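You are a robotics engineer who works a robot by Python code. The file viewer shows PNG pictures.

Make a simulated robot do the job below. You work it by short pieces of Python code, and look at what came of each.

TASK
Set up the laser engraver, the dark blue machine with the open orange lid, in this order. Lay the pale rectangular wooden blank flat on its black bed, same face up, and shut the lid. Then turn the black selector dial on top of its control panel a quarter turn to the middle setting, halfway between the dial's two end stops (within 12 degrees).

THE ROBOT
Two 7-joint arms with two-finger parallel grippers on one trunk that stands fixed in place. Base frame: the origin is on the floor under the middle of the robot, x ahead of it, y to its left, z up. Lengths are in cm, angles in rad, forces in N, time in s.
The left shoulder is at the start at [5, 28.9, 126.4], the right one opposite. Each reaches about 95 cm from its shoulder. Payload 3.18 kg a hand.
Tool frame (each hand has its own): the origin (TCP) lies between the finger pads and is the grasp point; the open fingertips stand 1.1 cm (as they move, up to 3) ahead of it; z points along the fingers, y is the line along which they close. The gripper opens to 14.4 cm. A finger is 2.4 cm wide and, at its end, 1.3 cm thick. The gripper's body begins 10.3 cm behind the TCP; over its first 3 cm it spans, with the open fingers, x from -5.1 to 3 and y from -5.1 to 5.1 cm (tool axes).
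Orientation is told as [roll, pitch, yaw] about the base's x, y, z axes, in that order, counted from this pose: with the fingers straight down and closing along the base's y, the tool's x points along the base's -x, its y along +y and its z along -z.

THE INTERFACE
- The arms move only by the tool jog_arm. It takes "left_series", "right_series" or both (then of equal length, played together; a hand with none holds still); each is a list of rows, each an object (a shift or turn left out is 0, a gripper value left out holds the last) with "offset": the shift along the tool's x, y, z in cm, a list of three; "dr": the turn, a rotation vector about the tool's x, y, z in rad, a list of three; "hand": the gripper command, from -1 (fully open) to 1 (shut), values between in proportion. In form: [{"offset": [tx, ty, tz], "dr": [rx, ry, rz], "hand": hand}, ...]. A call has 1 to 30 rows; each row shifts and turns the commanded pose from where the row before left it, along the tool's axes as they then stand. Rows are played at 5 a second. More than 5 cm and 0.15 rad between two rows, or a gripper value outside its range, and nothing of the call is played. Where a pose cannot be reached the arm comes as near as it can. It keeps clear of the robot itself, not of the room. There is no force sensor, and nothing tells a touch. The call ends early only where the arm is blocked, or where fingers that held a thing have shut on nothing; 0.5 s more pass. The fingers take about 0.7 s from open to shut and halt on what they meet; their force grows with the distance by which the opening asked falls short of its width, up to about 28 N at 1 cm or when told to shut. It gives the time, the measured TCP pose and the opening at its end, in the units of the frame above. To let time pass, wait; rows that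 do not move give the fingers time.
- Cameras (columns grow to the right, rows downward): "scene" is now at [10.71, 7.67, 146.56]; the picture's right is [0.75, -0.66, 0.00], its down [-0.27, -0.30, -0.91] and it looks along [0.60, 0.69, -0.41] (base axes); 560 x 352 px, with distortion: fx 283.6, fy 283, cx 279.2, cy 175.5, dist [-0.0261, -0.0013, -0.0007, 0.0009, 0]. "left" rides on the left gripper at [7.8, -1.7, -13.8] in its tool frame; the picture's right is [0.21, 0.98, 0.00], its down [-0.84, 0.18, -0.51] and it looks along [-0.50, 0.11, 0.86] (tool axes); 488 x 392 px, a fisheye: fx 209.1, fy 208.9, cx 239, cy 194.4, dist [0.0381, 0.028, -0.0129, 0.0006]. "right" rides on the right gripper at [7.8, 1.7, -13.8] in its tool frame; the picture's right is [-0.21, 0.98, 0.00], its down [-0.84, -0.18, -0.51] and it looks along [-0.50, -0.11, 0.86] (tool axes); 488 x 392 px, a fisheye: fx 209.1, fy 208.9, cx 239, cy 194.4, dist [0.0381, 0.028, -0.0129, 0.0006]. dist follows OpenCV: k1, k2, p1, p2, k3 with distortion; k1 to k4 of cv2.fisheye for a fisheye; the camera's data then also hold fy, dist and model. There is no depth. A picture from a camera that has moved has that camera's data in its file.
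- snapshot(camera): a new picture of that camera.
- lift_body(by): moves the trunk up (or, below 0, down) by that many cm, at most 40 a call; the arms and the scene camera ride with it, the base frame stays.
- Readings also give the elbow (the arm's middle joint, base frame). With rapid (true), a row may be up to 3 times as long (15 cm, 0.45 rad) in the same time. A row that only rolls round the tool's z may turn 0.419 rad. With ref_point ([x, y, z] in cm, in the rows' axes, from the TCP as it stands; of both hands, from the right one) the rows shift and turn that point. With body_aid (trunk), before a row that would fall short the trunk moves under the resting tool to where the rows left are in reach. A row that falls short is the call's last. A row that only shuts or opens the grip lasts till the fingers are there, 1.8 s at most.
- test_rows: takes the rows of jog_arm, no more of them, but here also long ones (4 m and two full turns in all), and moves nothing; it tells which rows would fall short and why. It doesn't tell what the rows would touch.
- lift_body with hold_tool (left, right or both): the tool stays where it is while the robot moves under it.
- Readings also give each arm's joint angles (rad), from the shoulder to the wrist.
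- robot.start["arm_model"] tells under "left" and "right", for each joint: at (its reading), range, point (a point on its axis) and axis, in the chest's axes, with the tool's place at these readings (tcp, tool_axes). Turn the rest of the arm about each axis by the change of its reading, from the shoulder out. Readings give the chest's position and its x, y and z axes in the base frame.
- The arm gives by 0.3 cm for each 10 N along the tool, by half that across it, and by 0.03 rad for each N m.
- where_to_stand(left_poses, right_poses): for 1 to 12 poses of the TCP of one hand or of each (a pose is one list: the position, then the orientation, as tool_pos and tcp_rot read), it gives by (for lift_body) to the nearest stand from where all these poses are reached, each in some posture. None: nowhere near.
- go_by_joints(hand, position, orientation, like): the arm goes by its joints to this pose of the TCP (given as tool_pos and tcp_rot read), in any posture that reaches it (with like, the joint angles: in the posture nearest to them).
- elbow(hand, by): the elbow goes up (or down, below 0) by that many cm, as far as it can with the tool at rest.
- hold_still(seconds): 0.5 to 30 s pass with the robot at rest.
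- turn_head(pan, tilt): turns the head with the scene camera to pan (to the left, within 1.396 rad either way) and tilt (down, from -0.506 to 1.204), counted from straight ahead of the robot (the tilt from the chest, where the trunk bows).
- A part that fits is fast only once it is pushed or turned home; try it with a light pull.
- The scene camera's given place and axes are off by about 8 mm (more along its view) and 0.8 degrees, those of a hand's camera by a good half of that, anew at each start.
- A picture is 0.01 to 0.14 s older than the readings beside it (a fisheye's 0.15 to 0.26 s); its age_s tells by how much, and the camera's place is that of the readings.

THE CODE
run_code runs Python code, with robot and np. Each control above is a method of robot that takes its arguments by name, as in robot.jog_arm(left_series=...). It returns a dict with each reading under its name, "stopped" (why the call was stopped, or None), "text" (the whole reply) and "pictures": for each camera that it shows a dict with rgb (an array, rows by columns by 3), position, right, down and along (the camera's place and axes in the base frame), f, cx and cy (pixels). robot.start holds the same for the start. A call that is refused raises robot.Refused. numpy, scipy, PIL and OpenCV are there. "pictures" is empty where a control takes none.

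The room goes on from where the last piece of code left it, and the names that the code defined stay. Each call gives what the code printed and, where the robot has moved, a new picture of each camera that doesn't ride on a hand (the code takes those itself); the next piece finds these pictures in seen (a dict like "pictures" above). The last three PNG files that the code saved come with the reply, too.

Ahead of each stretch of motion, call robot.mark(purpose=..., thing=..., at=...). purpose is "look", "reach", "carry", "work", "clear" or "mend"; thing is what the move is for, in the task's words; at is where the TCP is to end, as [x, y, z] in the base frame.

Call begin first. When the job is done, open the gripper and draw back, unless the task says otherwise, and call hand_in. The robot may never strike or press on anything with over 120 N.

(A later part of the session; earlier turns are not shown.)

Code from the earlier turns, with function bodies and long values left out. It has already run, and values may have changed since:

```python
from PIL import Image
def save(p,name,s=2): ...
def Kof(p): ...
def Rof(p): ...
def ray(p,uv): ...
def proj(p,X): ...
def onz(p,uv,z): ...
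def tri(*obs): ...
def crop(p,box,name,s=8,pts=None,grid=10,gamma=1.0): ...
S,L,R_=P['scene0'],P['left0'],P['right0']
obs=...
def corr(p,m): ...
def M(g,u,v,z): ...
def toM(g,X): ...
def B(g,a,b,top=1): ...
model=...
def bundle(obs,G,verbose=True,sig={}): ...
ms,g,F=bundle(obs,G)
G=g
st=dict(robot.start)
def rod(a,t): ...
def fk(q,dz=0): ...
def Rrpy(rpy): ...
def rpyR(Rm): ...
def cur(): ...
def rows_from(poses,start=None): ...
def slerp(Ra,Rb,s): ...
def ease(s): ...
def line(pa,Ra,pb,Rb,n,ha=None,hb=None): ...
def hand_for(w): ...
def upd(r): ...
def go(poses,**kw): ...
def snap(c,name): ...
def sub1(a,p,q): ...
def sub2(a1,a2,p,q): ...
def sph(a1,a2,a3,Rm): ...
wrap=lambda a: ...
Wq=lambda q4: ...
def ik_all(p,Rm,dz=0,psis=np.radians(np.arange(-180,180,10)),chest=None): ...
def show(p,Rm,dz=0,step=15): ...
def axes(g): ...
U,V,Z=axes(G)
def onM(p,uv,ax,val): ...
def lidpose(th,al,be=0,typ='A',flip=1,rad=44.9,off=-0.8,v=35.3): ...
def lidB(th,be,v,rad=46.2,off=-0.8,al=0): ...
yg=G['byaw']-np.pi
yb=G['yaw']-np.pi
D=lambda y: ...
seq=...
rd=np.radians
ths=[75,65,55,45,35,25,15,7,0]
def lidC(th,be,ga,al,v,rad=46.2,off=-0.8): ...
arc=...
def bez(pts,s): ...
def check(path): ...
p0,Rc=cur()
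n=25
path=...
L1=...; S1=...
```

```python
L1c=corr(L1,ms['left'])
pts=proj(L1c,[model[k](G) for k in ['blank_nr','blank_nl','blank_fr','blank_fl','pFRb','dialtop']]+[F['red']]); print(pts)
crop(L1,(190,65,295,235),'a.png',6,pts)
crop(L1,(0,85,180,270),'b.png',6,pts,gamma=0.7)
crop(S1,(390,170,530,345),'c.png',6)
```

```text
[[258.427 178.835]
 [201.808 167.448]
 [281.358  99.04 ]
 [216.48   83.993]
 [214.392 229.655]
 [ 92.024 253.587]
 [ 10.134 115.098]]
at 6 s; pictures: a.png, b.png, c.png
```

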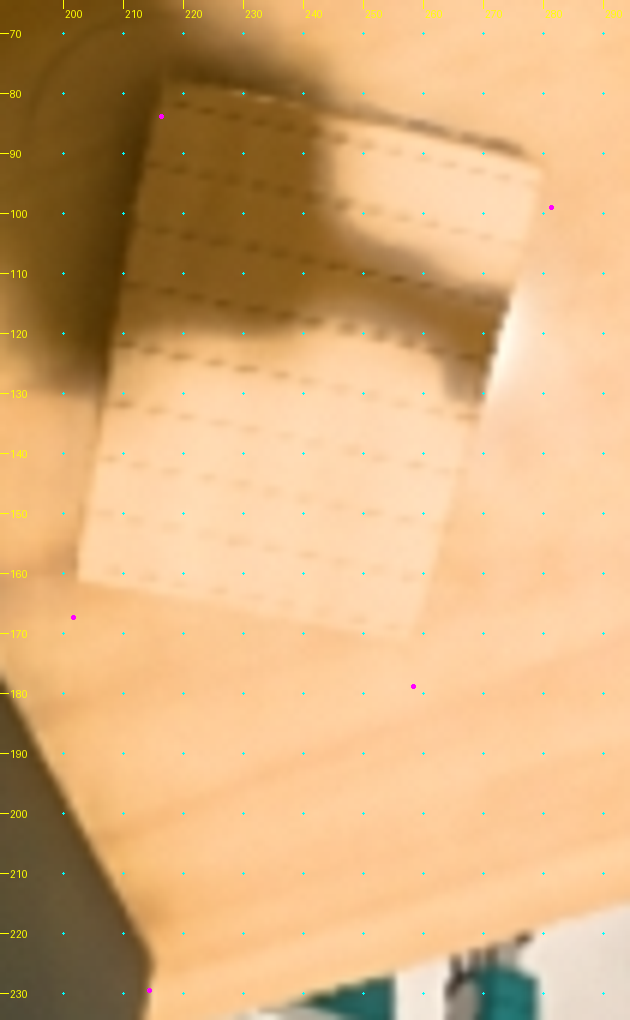

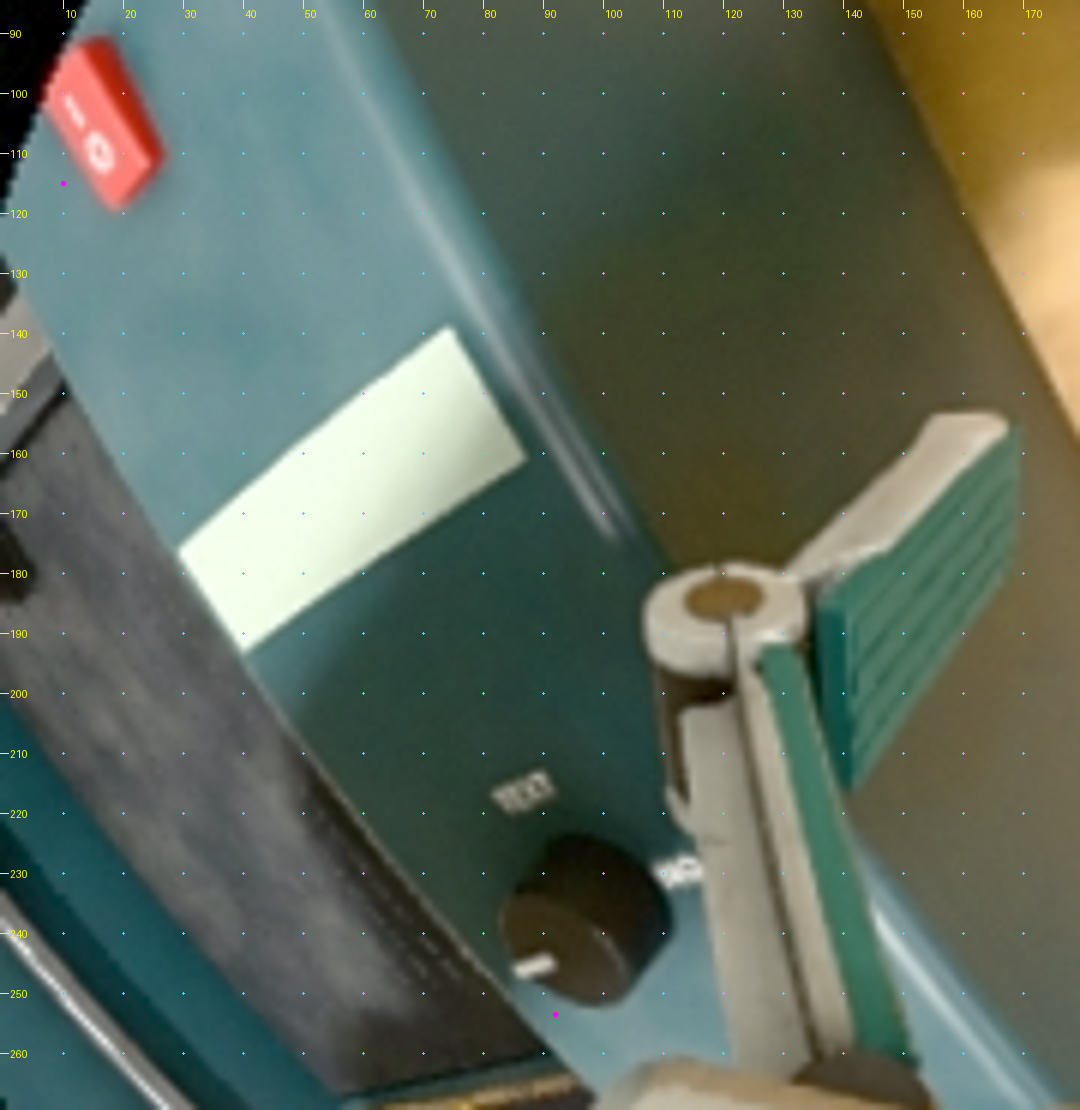

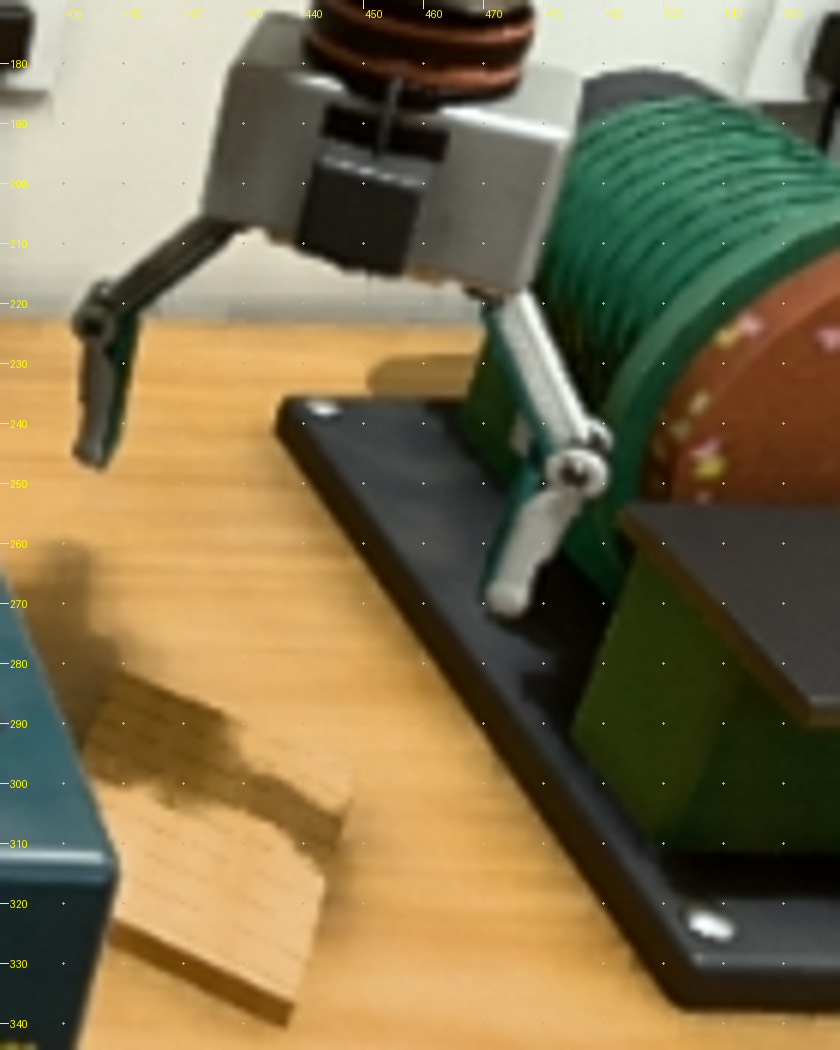

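```python
def side(names,out):
    ims=[Image.open(n) for n in names]; W=sum(i.width for i in ims); im=Image.new('RGB',(W,max(i.height for i in ims))); x=0
    for i in ims: im.paste(i,(x,0)); x+=i.width
    im.save(out)
crop(L,(85,148,165,225),'t1.jpg',8);crop(L,(305,183,385,260),'t2.jpg',8); side(['t1.jpg','t2.jpg'],'a.png')
crop(L1,(100,146,180,223),'t1.jpg',8);crop(L1,(293,178,373,255),'t2.jpg',8); side(['t1.jpg','t2.jpg'],'b.png')
crop(L1,(330,55,410,170),'t1.jpg',7);crop(S1,(480,240,560,345),'t2.jpg',7); side(['t1.jpg','t2.jpg'],'c.png')
```

```text
at 6 s; pictures: a.png, b.png, c.png
```

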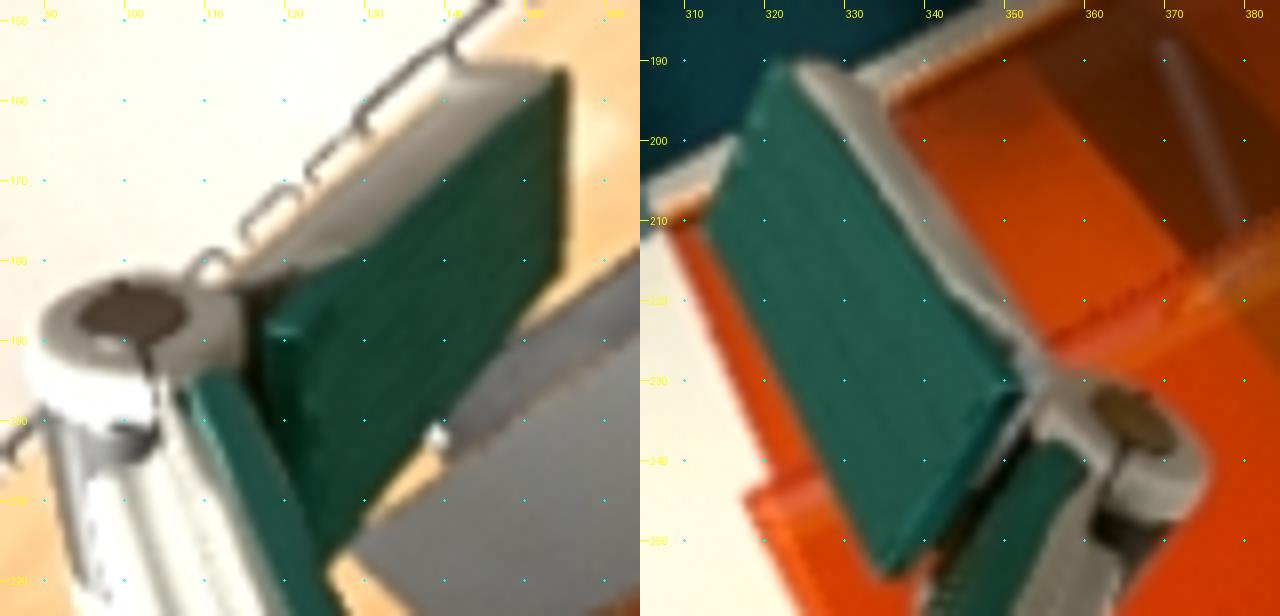

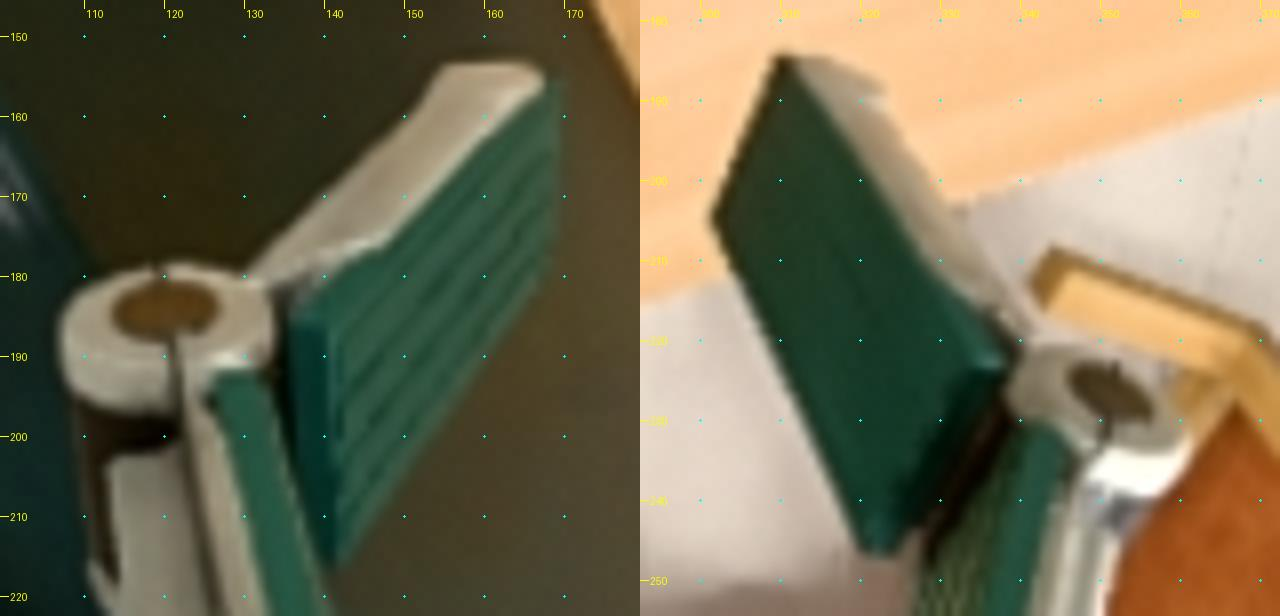

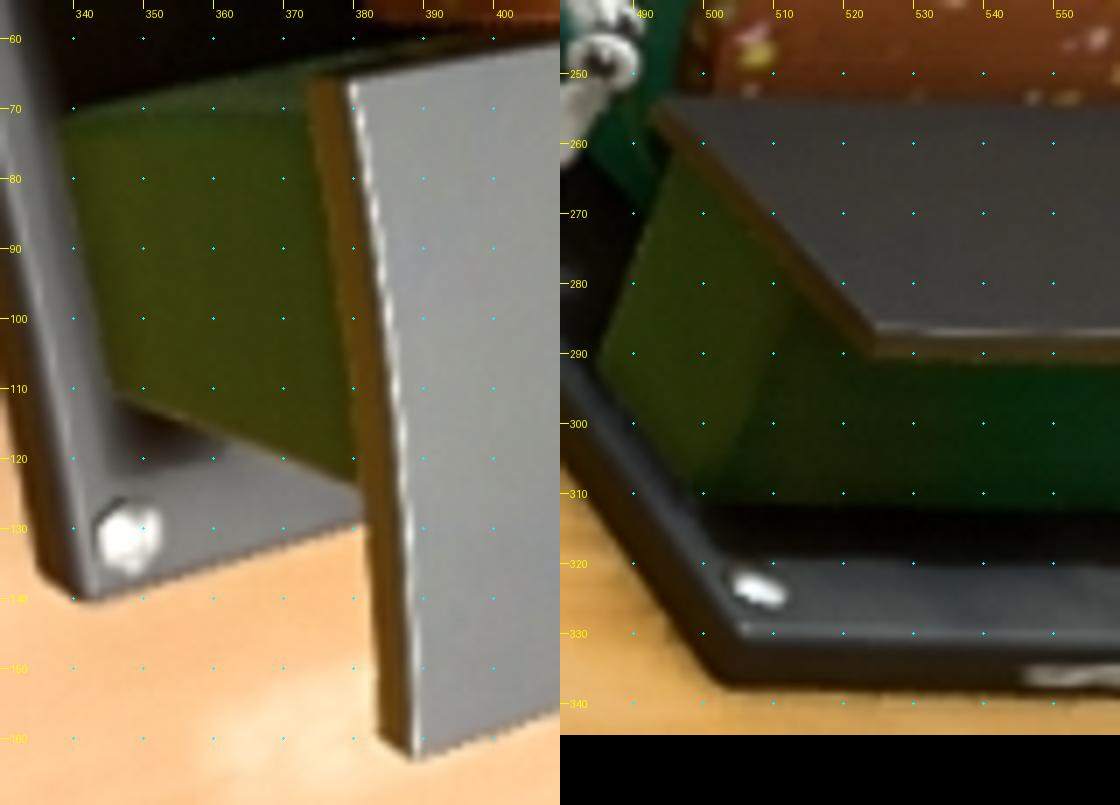

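```python
for p in (L1,):
    pp,RR=p['tcp']; print(RR.T@(p['position']-pp),(RR.T@Rof(p)).T)
RR=Rrpy(robot.start['left_tcp_rot']); print(RR.T@(L['position']-robot.start['left_tool_pos']),(RR.T@Rof(L)).T)
LT=dict(L); LT.update(position=np.array([7.8,-1.7,-13.8]),right=np.array([0.2079,0.9781,0]),down=np.array([-0.8428,0.1791,-0.5075]),along=np.array([-0.4964,0.1055,0.8616]))
def toolof(p):
    RR=Rof(p)@np.linalg.inv(Rof(LT)); return p['position']-RR@LT['position'],RR
print(toolof(L)[0],toolof(L1)[0])
obs['blank_nr'].append((L1,(257.8,171.3))); obs['blank_nl'].append((L1,(202.2,161.2)))
obs['blank_fr'].append((L1,(280.2,91.8))); obs['blank_fl'].append((L1,(216.8,77.6)))
obs['pFRb'].append((L1,(215.3,224))); obs['red'].append((L1,(14.5,105.8))); obs['dialtop'].append((L1,(93,243.3)))
obs['screw2']=[(S,(508,323.7)),(L1,(348,131.3)),(L,(176.7,175.7))]
obs['tab1']=[(S,(524.7,287)),(L1,(389.2,163.3))]
obs['tab2']=[(S,(494,253.5)),(L1,(379.5,66))]
obs['lcd_br']=[(S,(371.3,226.7)),(L,(252.6,180)),(L1,(74.7,138.7)),(R_,(440.5,153.7))]
obs['lcd_fr']=[(S,(373.8,232.3)),(L,(252.6,180)),(L1,(87.2,161)),(R_,(438,149.7))]
obs['lcd_br'][1]=(L,(256.4,186))
obs['lcd_bl']=[(S,(332,225.5)),(L,(283,171.2)),(L1,(29,176.2))]
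obs['lcd_fl']=[(S,(333,231.2)),(L,(279.5,165)),(L1,(40,193.5))]
G.update(tx=1.1,tz1=1.7,px=1.4,py=1.3,pz=-4.5,ty=0.)
tp1,tR1=toolof(L1)
def addf(tag,w,tzk,tips,pins):
    tz=(lambda g:1.1) if tzk is None else (lambda g:g[tzk])
    for (sx,sy),uv in tips.items():
        k='tip%s%d%d'%(tag,sx,sy); obs[k]=[(LT,uv)]; model[k]=lambda g,sx=sx,sy=sy:np.array([sx*g['tx'],sy*(w/2),tz(g)]); sig[k]=1.0
    for sy,uv in pins.items():
        k='pin%s%d'%(tag,sy); obs[k]=[(LT,uv)]; model[k]=lambda g,sy=sy:np.array([g['px'],sy*(w/2+g['py']),tz(g)+g['pz']]); sig[k]=0.3
G.pop('ty'); sig={k:1.0 for k in ['pFR','pFL','pBR','pBL','red','plug','pFRb']}
addf('0',14.37,None,{(1,-1):(155.7,155.7),(-1,-1):(155,181.3),(1,1):(321,189.5),(-1,1):(312.2,210.7)},{-1:(101,186.7),1:(366.2,235.3)})
addf('1',12.49,'tz1',{(1,-1):(169.7,154.7),(-1,-1):(168.3,179),(1,1):(309.5,183.8),(-1,1):(301.2,204.7)},{-1:(120.2,184.2),1:(351.3,227.2)})
for sy,uv in ((-1,(405,223.3)),(1,(485.3,248.2))):
    k='spin%d'%sy; obs[k]=[(S,uv)]; model[k]=lambda g,sy=sy:tp1+tR1@np.array([-g['px'],sy*(12.49/2+g['py']),g['tz1']+g['pz']])
ms,G,F=bundle(obs,G,sig=sig)
```

```text
[  7.781  -1.395 -13.763] [[ 0.21   0.978 -0.001]
 [-0.843  0.18  -0.506]
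 [-0.495  0.107  0.862]]
[  7.796  -1.786 -14.02 ] [[ 0.207  0.978  0.002]
 [-0.843  0.179 -0.507]
 [-0.496  0.104  0.862]]
[ 45.128  28.793 152.882] [ 69.943  23.723 106.071]
green [ 49.63  28.05 104.98] M [  5.1    5.66 104.98] [[-0.0, -0.2], [-0.0, -0.0], [-0.3, -0.1]]
red [ 69.24  47.75 105.35] M [ 32.9    5.66 105.35] [[0.2, -0.0], [0.3, 0.0], [0.4, 0.1], [0.1, 0.0]]
dialtop [ 57.27  35.85 106.38] M [ 16.02   5.74 106.38] [[0.0, 0.1], [0.0, -0.1], [0.2, 0.3], [0.0, -0.0]]
pFR [ 50.04  20.44 104.36] M [  0.     0.   104.36] [[0.1, 0.3], [-0.2, 0.4], [0.1, -0.1]]
pFL [ 41.92  28.53 104.36] M [  0.    11.46 104.36] [[0.3, 0.1], [0.3, -0.1], [0.9, 0.3]]
pBR [ 82.49  53.04 104.36] M [ 46.    -0.   104.36] [[0.3, 0.3], [0.3, -0.2], [0.3, -0.1]]
pBL [ 74.37  61.13 104.36] M [ 46.    11.46 104.36] [[-0.2, -0.1], [0.5, -0.5], [-0.8, 1.0]]
blank_nr [65.11 18.02 87.24] M [  8.92 -12.39  87.24] [[-0.4, 0.1], [-0.4, 0.2], [-0.1, -0.2], [0.5, 0.6]]
blank_fr [78.68 20.97 87.24] M [ 20.58 -19.92  87.24] [[-0.1, 0.1], [1.0, 0.0], [0.1, 0.7], [0.1, 0.2]]
blank_fl [76.59 30.58 87.24] M [ 25.91 -11.67  87.24] [[-0.1, -0.1], [1.2, 0.3], [-0.1, -0.1], [0.1, 0.1]]
blank_nl [63.03 27.63 87.24] M [14.25 -4.14 87.24] [[-0.1, 0.1], [-0.1, -0.0], [0.3, -0.4]]
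pFRb [50.04 20.44 85.83] M [ 0.    0.   85.83] [[-0.3, 0.0], [-0.3, 0.1]]
blank_nrb [65.11 18.02 85.83] M [  8.92 -12.39  85.83] [[-0.4, -0.3], [-0.2, -0.1]]
h_tr [ 50.85  63.56 150.25] M [ 31.13  29.84 150.25] [[0.1, 0.0], [0.1, -0.0]]
h_tl [ 42.3   71.86 150.27] M [ 30.98  41.76 150.27] [[-0.1, -0.1], [-0.1, 0.0]]
h_br [ 51.16  63.84 147.42] M [ 31.54  29.83 147.42] [[0.1, 0.0], [0.1, -0.0]]
h_bl [ 42.64  72.3  147.42] M [ 31.53  41.83 147.42] [[0.1, 0.0], [0.1, -0.0]]
skirt_r [ 55.88  43.26 145.11] M [ 20.29  11.95 145.11] [[-0.3, -0.0], [-0.3, 0.1]]
hinge_l [ 37.75  92.86 107.86] M [ 42.65  59.8  107.86] [[-0.2, -0.1], [-0.2, 0.1]]
hinge_r [ 71.42  58.71 108.22] M [ 42.2   11.85 108.22] [[0.1, 0.0], [0.1, -0.0]]
screw [101.49  31.72  89.31] M [ 44.29 -28.51  89.31] [[0.0, -0.0], [0.0, -0.0]]
led [ 52.1   25.58 104.63] M [  5.1    2.16 104.63] [[-0.0, 0.0], [-0.0, -0.1], [0.0, 0.1]]
plug [ 99.13  52.43 106.  ] M [ 57.31 -12.22 106.  ] [[0.0, 0.0], [0.0, -0.2], [0.1, 0.2]]
screw2 [78.72  8.3  88.7 ] M [ 11.63 -28.9   88.7 ] [[-0.4, 0.1], [0.2, -0.0], [-0.6, 0.0]]
tab1 [ 77.95   8.19 100.63] M [ 11.01 -28.42 100.63] [[0.5, -0.3], [-0.4, -0.1]]
tab2 [ 85.71  15.92 100.61] M [ 21.97 -28.47 100.61] [[0.2, -0.1], [-0.1, -0.0]]
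lcd_br [ 68.05  39.46 104.76] M [ 26.18   0.65 104.76] [[0.5, 0.1], [-0.1, -0.6], [-0.3, -0.1], [-0.2, -0.2]]
lcd_fr [ 66.32  37.74 104.77] M [ 23.75   0.66 104.77] [[0.2, -0.0], [0.1, -0.1], [-0.0, -0.0], [0.1, -0.2]]
lcd_bl [ 60.92  46.63 104.73] M [ 26.23  10.76 104.73] [[0.1, 0.3], [-0.3, -0.3], [-0.3, -0.1]]
lcd_fl [ 59.15  44.88 104.75] M [ 23.75  10.78 104.75] [[-0.1, 0.0], [-0.2, -0.1], [-0.1, -0.0]]
tip01-1 [ 1.16 -7.18  1.1 ] M [-54.06  15.14   1.1 ] [[0.8, 0.5]]
tip0-1-1 [-1.16 -7.18  1.1 ] M [-55.7   16.79   1.1 ] [[0.6, -0.3]]
tip011 [1.16 7.18 1.1 ] M [-43.88  25.28   1.1 ] [[0.5, 0.1]]
tip0-11 [-1.16  7.18  1.1 ] M [-45.52  26.93   1.1 ] [[-0.3, 0.1]]
pin0-1 [ 1.22 -8.61 -4.88] M [-55.03  14.09  -4.88] [[0.0, 0.2]]
pin01 [ 1.22  8.61 -4.88] M [-42.83  26.24  -4.88] [[-0.1, -0.0]]
tip11-1 [ 1.16 -6.24  1.82] M [-53.4   15.81   1.82] [[0.1, 0.4]]
tip1-1-1 [-1.16 -6.24  1.82] M [-55.04  17.45   1.82] [[-0.1, 0.3]]
tip111 [1.16 6.24 1.82] M [-44.55  24.62   1.82] [[0.4, -0.1]]
tip1-11 [-1.16  6.24  1.82] M [-46.19  26.26   1.82] [[-0.2, 0.2]]
pin1-1 [ 1.22 -7.67 -4.16] M [-54.37  14.76  -4.16] [[-0.1, -0.1]]
pin11 [ 1.22  7.67 -4.16] M [-43.49  25.58  -4.16] [[0.1, -0.1]]
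spin-1 [ 67.16  30.96 110.25] M [ 19.53  -4.71 110.25] [[0.3, 0.2]]
spin1 [ 70.38  15.96 110.22] M [ 11.18 -17.58 110.22] [[-0.1, -0.0]]
{'scene': array([ 0.008, -0.015,  0.01 , -0.428,  0.296,  0.424]), 'left': array([ 0.006, -0.002, -0.008,  0.052,  0.224, -0.559]), 'right': array([-0.006, -0.011,  0.005, -0.212,  0.282,  0.332])}
{'ox': (np.float64(50.038), np.float64(0.153)), 'oy': (np.float64(20.445), np.float64(0.107)), 'yaw': (np.float64(0.788), np.float64(0.004)), 'zt': (np.float64(85.829), np.float64(0.202)), 'zp': (np.float64(104.365), np.float64(0.211)), 'D': (np.float64(45.996), np.float64(0.324)), 'W': (np.float64(11.461), np.float64(0.161)), 'du': (np.float64(16.019), np.float64(0.146)), 'dv': (np.float64(5.74), np.float64(0.13)), 'dz': (np.float64(106.383), np.float64(0.102)), 'bx': (np.float64(70.852), np.float64(0.047)), 'by': (np.float64(24.299), np.float64(0.039)), 'byaw': (np.float64(0.214), np.float64(0.004)), 'bl': (np.float64(13.883), np.float64(0.087)), 'bw': (np.float64(9.828), np.float64(0.075)), 'bt': (np.float64(1.407), np.float64(0.17)), 'tx': (np.float64(1.162), np.float64(0.035)), 'tz1': (np.float64(1.819), np.float64(0.029)), 'px': (np.float64(1.222), np.float64(0.081)), 'py': (np.float64(1.426), np.float64(0.067)), 'pz': (np.float64(-5.979), np.float64(0.116))}
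at 6 s; pictures: none, as the robot has not moved
```

```python
U,V,Z=axes(G); yg=G['byaw']-np.pi; yb=G['yaw']-np.pi
p0,Rc=cur()
path=line(p0,Rc,[70.75,24.5,89.2],D(yg),9)
if check(path):
    go(path)
    L2=snap('left','left2'); S2=snap('scene','scene2')
    print(toolof(L2)[0],rpyR(toolof(L2)[1]))
    pts=proj(corr(L2,ms['left']),[model[k](G) for k in ['blank_nr','blank_nl','blank_fr','blank_fl','pFRb']]+[B(G,1,1,0),B(G,1,-1,0),F['screw2']]); print(pts)
    crop(L2,(120,40,380,290),'a.png',4,pts)
    crop(S2,(370,240,490,352),'b.png',7)
    save(L2,'c.png',2)
```

```text
9 rows; max step 2.3481936974698105 0.0011195172424422796
every row is in reach
stopped None t 7.9 pos [70.93, 24.2, 89.36] rot [0.0, 0.003, -2.93] w 12.49 
 q [1.559, 0.271, -2.04, 0.791, -1.656, 1.457, 0.257] elbow [40.89, 35.73, 124.66] chest [3.01, 0.02, 126.31] 
 aim [70.75 24.5  89.2 ] [ 0.     0.    -2.928]
[71.016 24.067 89.324] [ 0.     0.006 -2.931]
[[267.42  245.442]
 [176.999 229.978]
 [313.968 116.939]
 [191.648  88.843]
 [204.479 297.036]
 [195.327  88.395]
 [308.723 114.333]
 [413.897 184.92 ]]
at 8 s; pictures: scene, a.png, b.png, c.png
```

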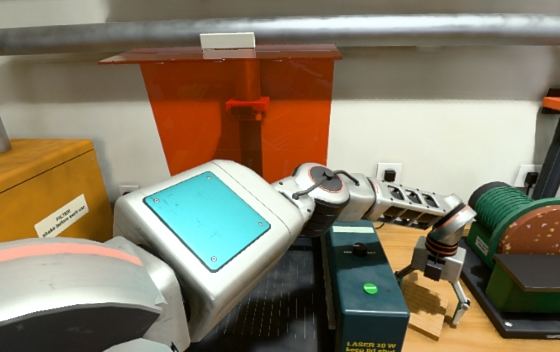

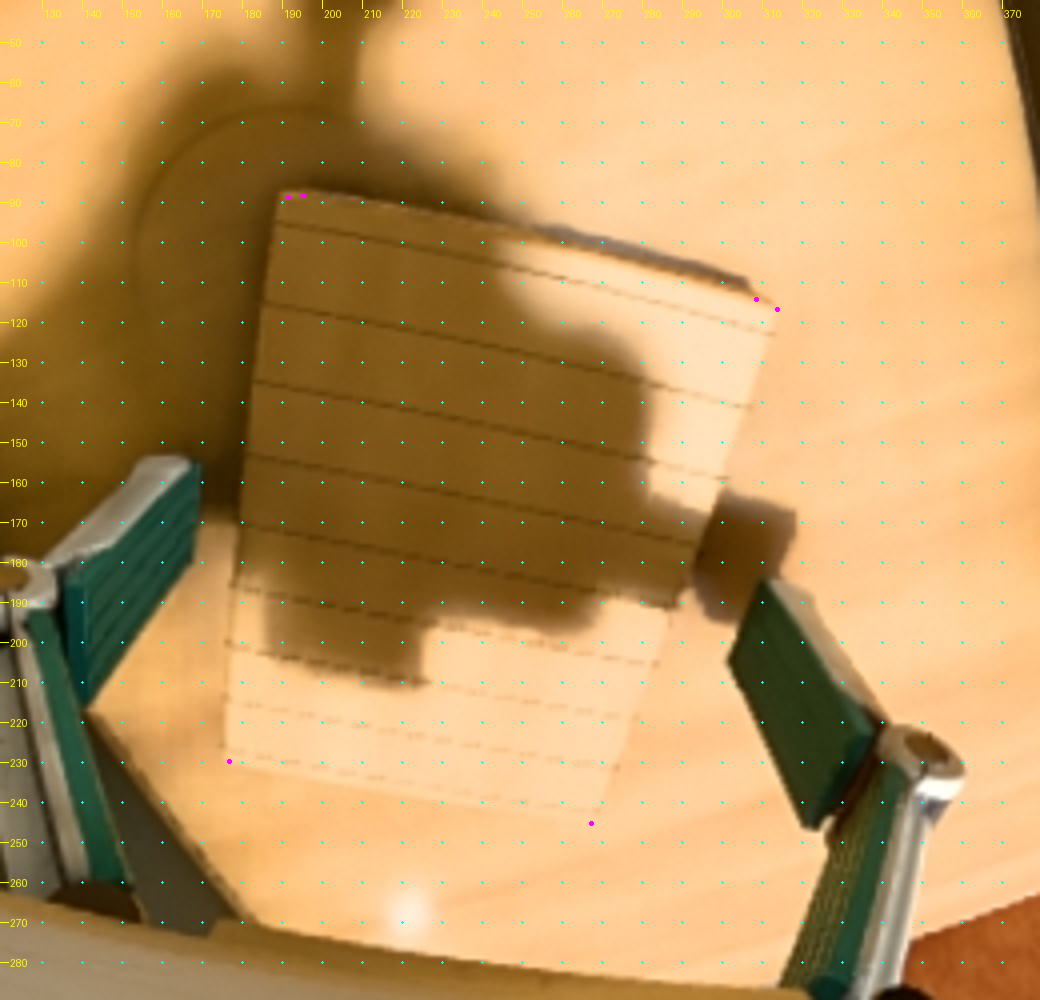

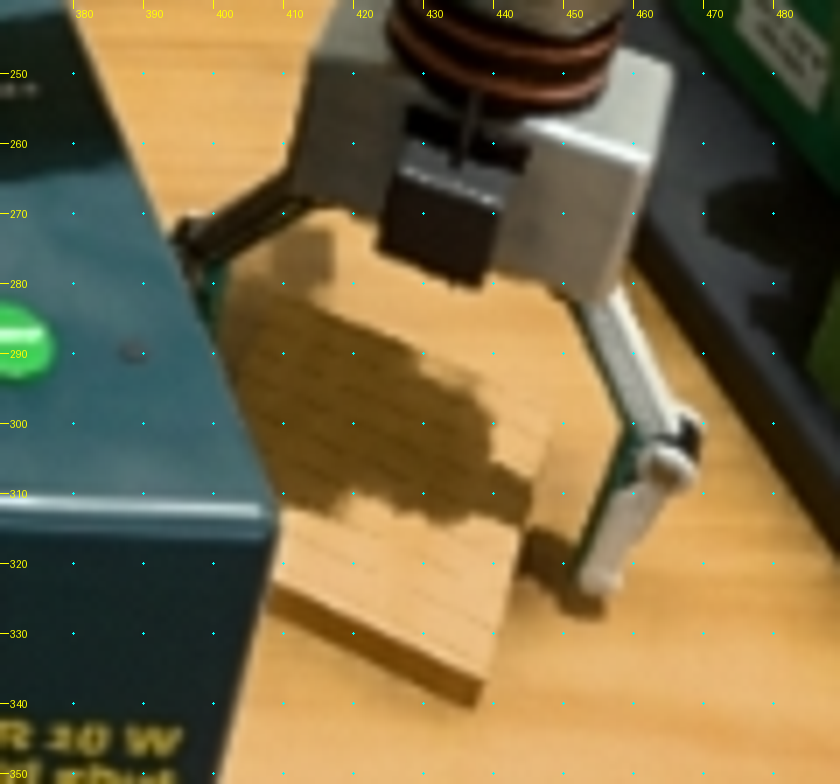

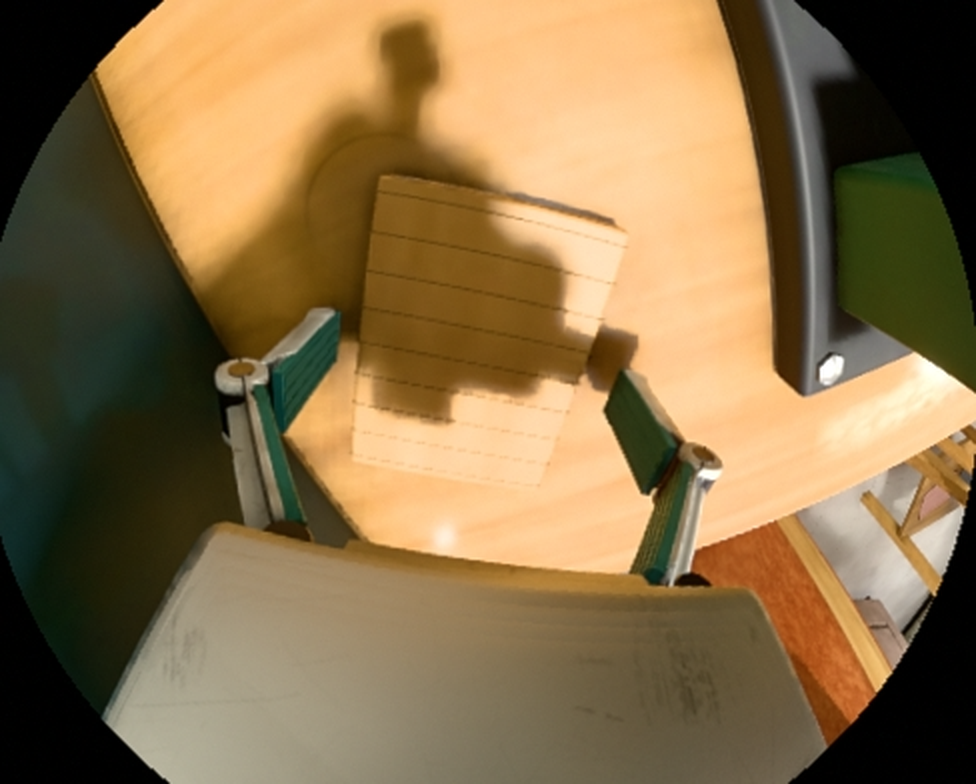

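```python
LTc=corr(LT,ms['left'])
c1=[(257.8,171.3),(202.2,161.2),(280.2,91.8),(216.8,77.6)]
c2=[(268.3,245.2),(175.7,229.5),(314.3,116.2),(189.3,87.3)]
def dims(c,z):
    q=np.array([onz(LTc,u,z) for u in c]); n=np.linalg.norm
    return q.mean(0),np.array([n(q[0]-q[1]),n(q[2]-q[3]),n(q[0]-q[2]),n(q[1]-q[3])]),np.arctan2(*(q[2]+q[3]-q[0]-q[1])[[1,0]])
for z in (1.3,1.6,1.9,2.2): print(z,dims(c2,z),dims(c1,z+16.8))
print(fk(np.array([1.852, 0.323, -2.066, 0.932, -1.634, 1.714, 0.194]))[0],fk(np.array(st['left_joint angles']))[0])
```

```text
1.3 (array([ 0.3  , -0.389,  1.3  ]), array([ 9.598,  9.532, 13.268, 13.315]), np.float64(-0.00918952343115463)) (array([ 1.261, -0.411, 18.1  ]), array([ 9.527,  9.604, 13.512, 13.654]), np.float64(0.0018420707187708058))
1.6 (array([ 0.155, -0.365,  1.6  ]), array([ 9.781,  9.714, 13.522, 13.569]), np.float64(-0.009189523431154594)) (array([ 1.2, -0.4, 18.4]), array([ 9.615,  9.692, 13.636, 13.78 ]), np.float64(0.0018420707187707453))
1.9 (array([ 0.01, -0.34,  1.9 ]), array([ 9.965,  9.897, 13.776, 13.824]), np.float64(-0.009189523431154626)) (array([ 1.139, -0.388, 18.7  ]), array([ 9.703,  9.781, 13.761, 13.906]), np.float64(0.0018420707187707503))
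2.2 (array([-0.136, -0.316,  2.2  ]), array([10.148, 10.079, 14.029, 14.078]), np.float64(-0.009189523431154532)) (array([ 1.078, -0.377, 19.   ]), array([ 9.791,  9.87 , 13.886, 14.032]), np.float64(0.0018420707187707872))
[ 69.902  24.018 106.063] [70.919 24.208 89.254]
at 8 s; pictures: none, as the robot has not moved
```

```python
r=robot.jog_arm(left_series=[{'offset':[0.05,-0.35,0.25],'hand':hand_for(11)},{'hand':hand_for(8.0)},{'hand':hand_for(8.0)}]); upd(r); print(r['text'])
L3=snap('left','left3'); crop(L3,(120,40,380,290),'a.png',4)
S3=snap('scene','scene3'); crop(S3,(370,240,490,352),'b.png',7)
```

```text
clock: 9.2
left_tool_pos: [70.99, 24.63, 88.99]
left_tcp_rot: [0.002, 0.005, -2.93]
left_width: 10.02
left_joint angles: [1.552, 0.274, -2.04, 0.784, -1.655, 1.452, 0.248]
left_elbow: [40.75, 35.91, 124.11]
right_tool_pos: [45.22, -28.82, 145.35]
right_tcp_rot: [0.0, 0.0, 0.0]
right_width: 14.33
right_joint angles: [2.585, 0.59, -1.892, 1.286, -2.117, 2.854, 2.599]
right_elbow: [22.48, -46.58, 152.94]
left joints allow a turn about the tool's z of: [3.142, -2.793]
trunk travel left (down, up): [-34.3, 2.7]
chest position: [2.99, -0.0, 126.31]
chest axes: [[1.0, 0.0, 0.0007], [0.0, 1.0, 0.0001], [-0.0007, -0.0001, 1.0]]
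head pan, tilt: [0.85, 0.417]
at 9 s; pictures: scene, a.png, b.png
```

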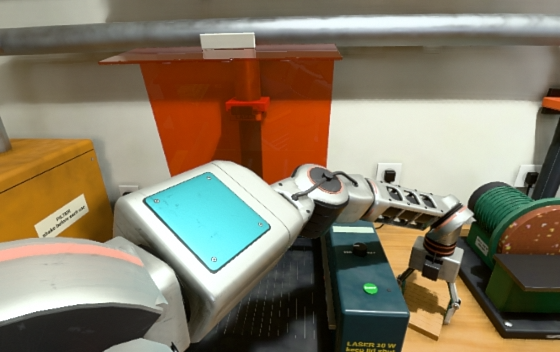

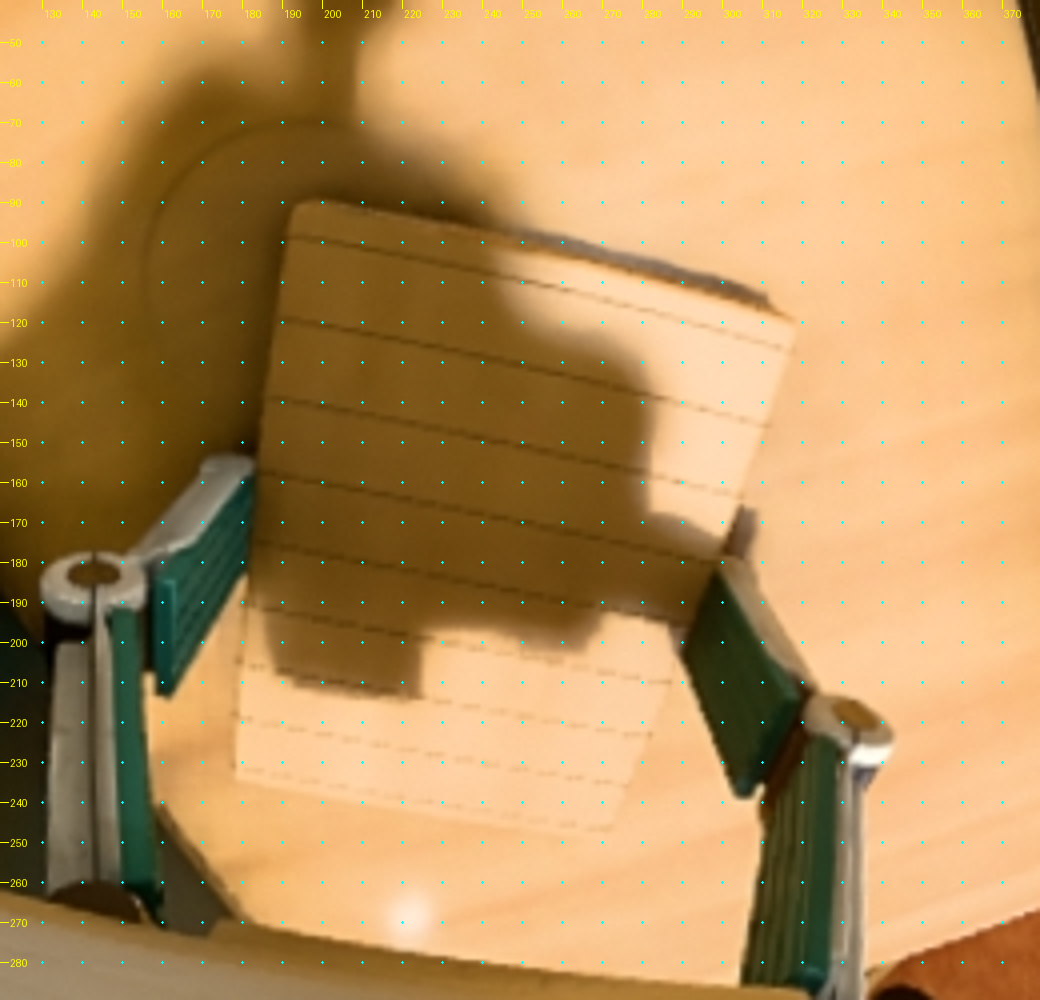

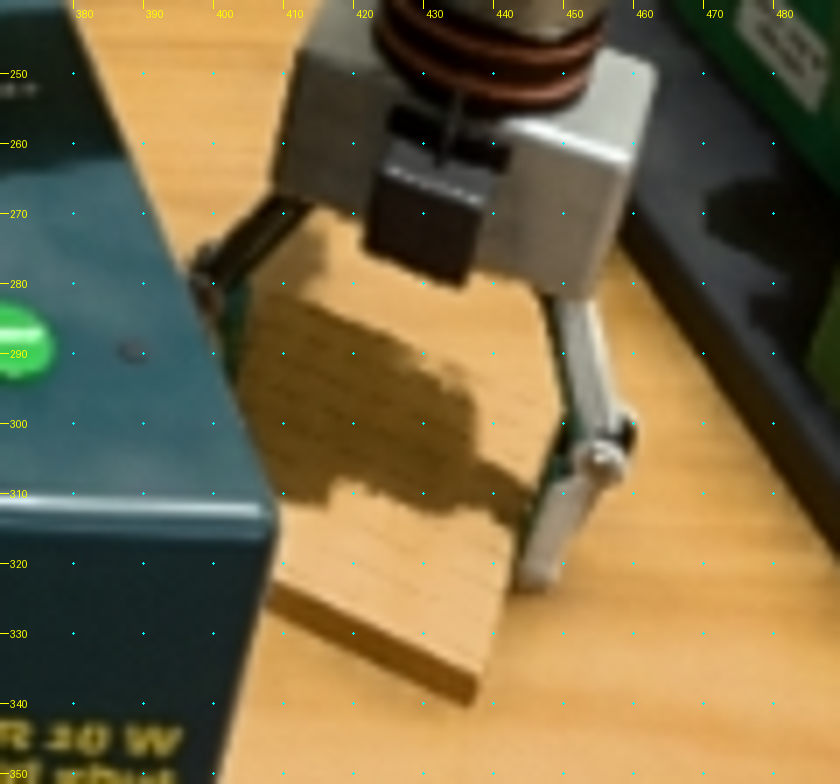

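```python
c3=[(271.5,249.5),(178.3,234),(318.7,119.3),(193,89.8)]
for z in (1.5,1.8,2.1): print(z,dims(c3,z))
for uv,sy in (((142.8,182.8),-1),((333.3,218),1)):
    o,d=ray(LTc,uv); print('pin',o+d*(G['px']-o[0])/d[0], 'tip z',(o+d*(G['px']-o[0])/d[0])[2]-G['pz'])
from scipy.interpolate import BSpline
def smooth(ctrl,n,deg=2):
    ctrl=np.array(ctrl,float); k=min(deg,len(ctrl)-1)
    t=np.r_[[0]*k,np.linspace(0,1,len(ctrl)-k+1),[1]*k]; ss=np.linspace(0,1,800); c=BSpline(t,ctrl,k)(ss)
    L_=np.r_[0,np.cumsum(np.linalg.norm(np.diff(c[:,:3],axis=0),axis=1))]
    return np.array([[np.interp(ease(i/n)*L_[-1],L_,c[:,j]) for j in range(c.shape[1])] for i in range(1,n+1)])
p0,Rc=cur(); m0=toM(G,p0); print(m0)
y0=st['left_tcp_rot'][2]
c=smooth([[*m0,y0],[m0[0]-.5,m0[1],102,y0],[16,-12,113,y0+.05],[11,8,113,yb-.25],[11,29,113,yb-.05],[17,35,107,yb],[18.5,35.5,100,yb]],26)
path=[(M(G,*w[:3]),D(w[3])) for w in c]
for p,Rm in path:
    cs=np.array([toM(G,p+Rm@[a*7,b*5,3.3]) for a in(1,-1) for b in (1,-1)]); print(toM(G,p).round(1),cs[:,1].min().round(1),cs[:,1].max().round(1),cs[0,2].round(1))
check(path)
```

```text
1.5 (array([-0.139,  0.019,  1.5  ]), array([ 9.957,  9.779, 13.864, 13.889]), np.float64(-0.012413689487758875))
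1.8 (array([-0.29 ,  0.051,  1.8  ]), array([10.145,  9.963, 14.125, 14.151]), np.float64(-0.012413689487758844))
2.1 (array([-0.442,  0.082,  2.1  ]), array([10.333, 10.148, 14.387, 14.413]), np.float64(-0.012413689487758905))
pin [ 1.222 -6.407 -3.495] tip z 2.4838559448824107
pin [ 1.222  6.448 -3.401] tip z 2.5784642400062694
[ 17.748 -11.895  88.99 ]
[ 17.7 -11.9  90.7] -19.9 -3.9 87.4
[ 17.6 -11.9  92.7] -19.9 -3.9 89.4
[ 17.5 -11.9  95. ] -19.9 -3.9 91.7
[ 17.4 -11.9  97.6] -19.9 -3.9 94.3
[ 17.2 -11.9 100.4] -19.9 -3.9 97.1
[ 17.  -11.9 103.4] -19.9 -4.0 100.1
[ 16.7 -11.9 106.6] -19.9 -4.0 103.3
[ 16.2 -11.4 109.8] -19.2 -3.5 106.5
[ 15.3  -8.8 112. ] -16.5 -1.1 108.7
[ 14.4  -5.4 112.8] -12.9 2.1 109.5
[ 13.5  -1.8 113. ] -9.1 5.4 109.7
[ 12.6   1.8 113. ] -5.2 8.9 109.7
[ 12.    5.6 113. ] -1.2 12.4 109.7
[ 11.5   9.3 113. ] 2.8 15.9 109.7
[ 11.2  13.1 113. ] 6.8 19.4 109.7
[ 11.   16.8 113. ] 10.7 22.9 109.7
[ 11.   20.4 113. ] 14.5 26.3 109.7
[ 11.2  23.9 112.8] 18.2 29.6 109.5
[ 11.8  27.2 112.2] 21.7 32.7 108.9
[ 12.7  30.1 111.3] 24.8 35.4 108.0
[ 14.2  32.2 109.8] 27.1 37.4 106.5
[ 15.7  33.6 107.8] 28.5 38.7 104.5
[ 16.8  34.5 105.6] 29.5 39.5 102.3
[ 17.6  35.  103.5] 30.0 40.1 100.2
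[ 18.1  35.3 101.6] 30.3 40.3 98.3
[ 18.5  35.5 100. ] 30.5 40.5 96.7
26 rows; max step 3.7858723312586493 0.05066266655542242
every row is in reach
at 9 s; pictures: scene
```

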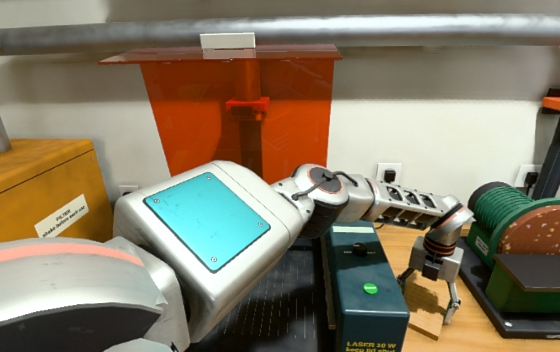

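```python
robot.mark(purpose='carry',thing='pale rectangular wooden blank',at=M(G,19,35.7,93.3).round(1).tolist())
go(path)
L4=snap('left','left4'); S4=snap('scene','scene4'); R4=snap('right','right4')
crop(L4,(0,0,488,392),'a.png',3,gamma=.7,grid=20); save(S4,'b.png',3)
```

```text
stopped None t 14.8 pos [37.93, 58.76, 99.83] rot [0.002, 0.001, -2.351] w 10.02 
 q [2.253, 1.688, -2.234, 1.953, -2.279, 1.972, 0.431] elbow [4.68, 65.34, 123.82] chest [3.01, 0.03, 126.35] 
 aim [ 37.93  58.6  100.  ] [ 0.     0.    -2.354]
at 15 s; pictures: scene, a.png, b.png
```

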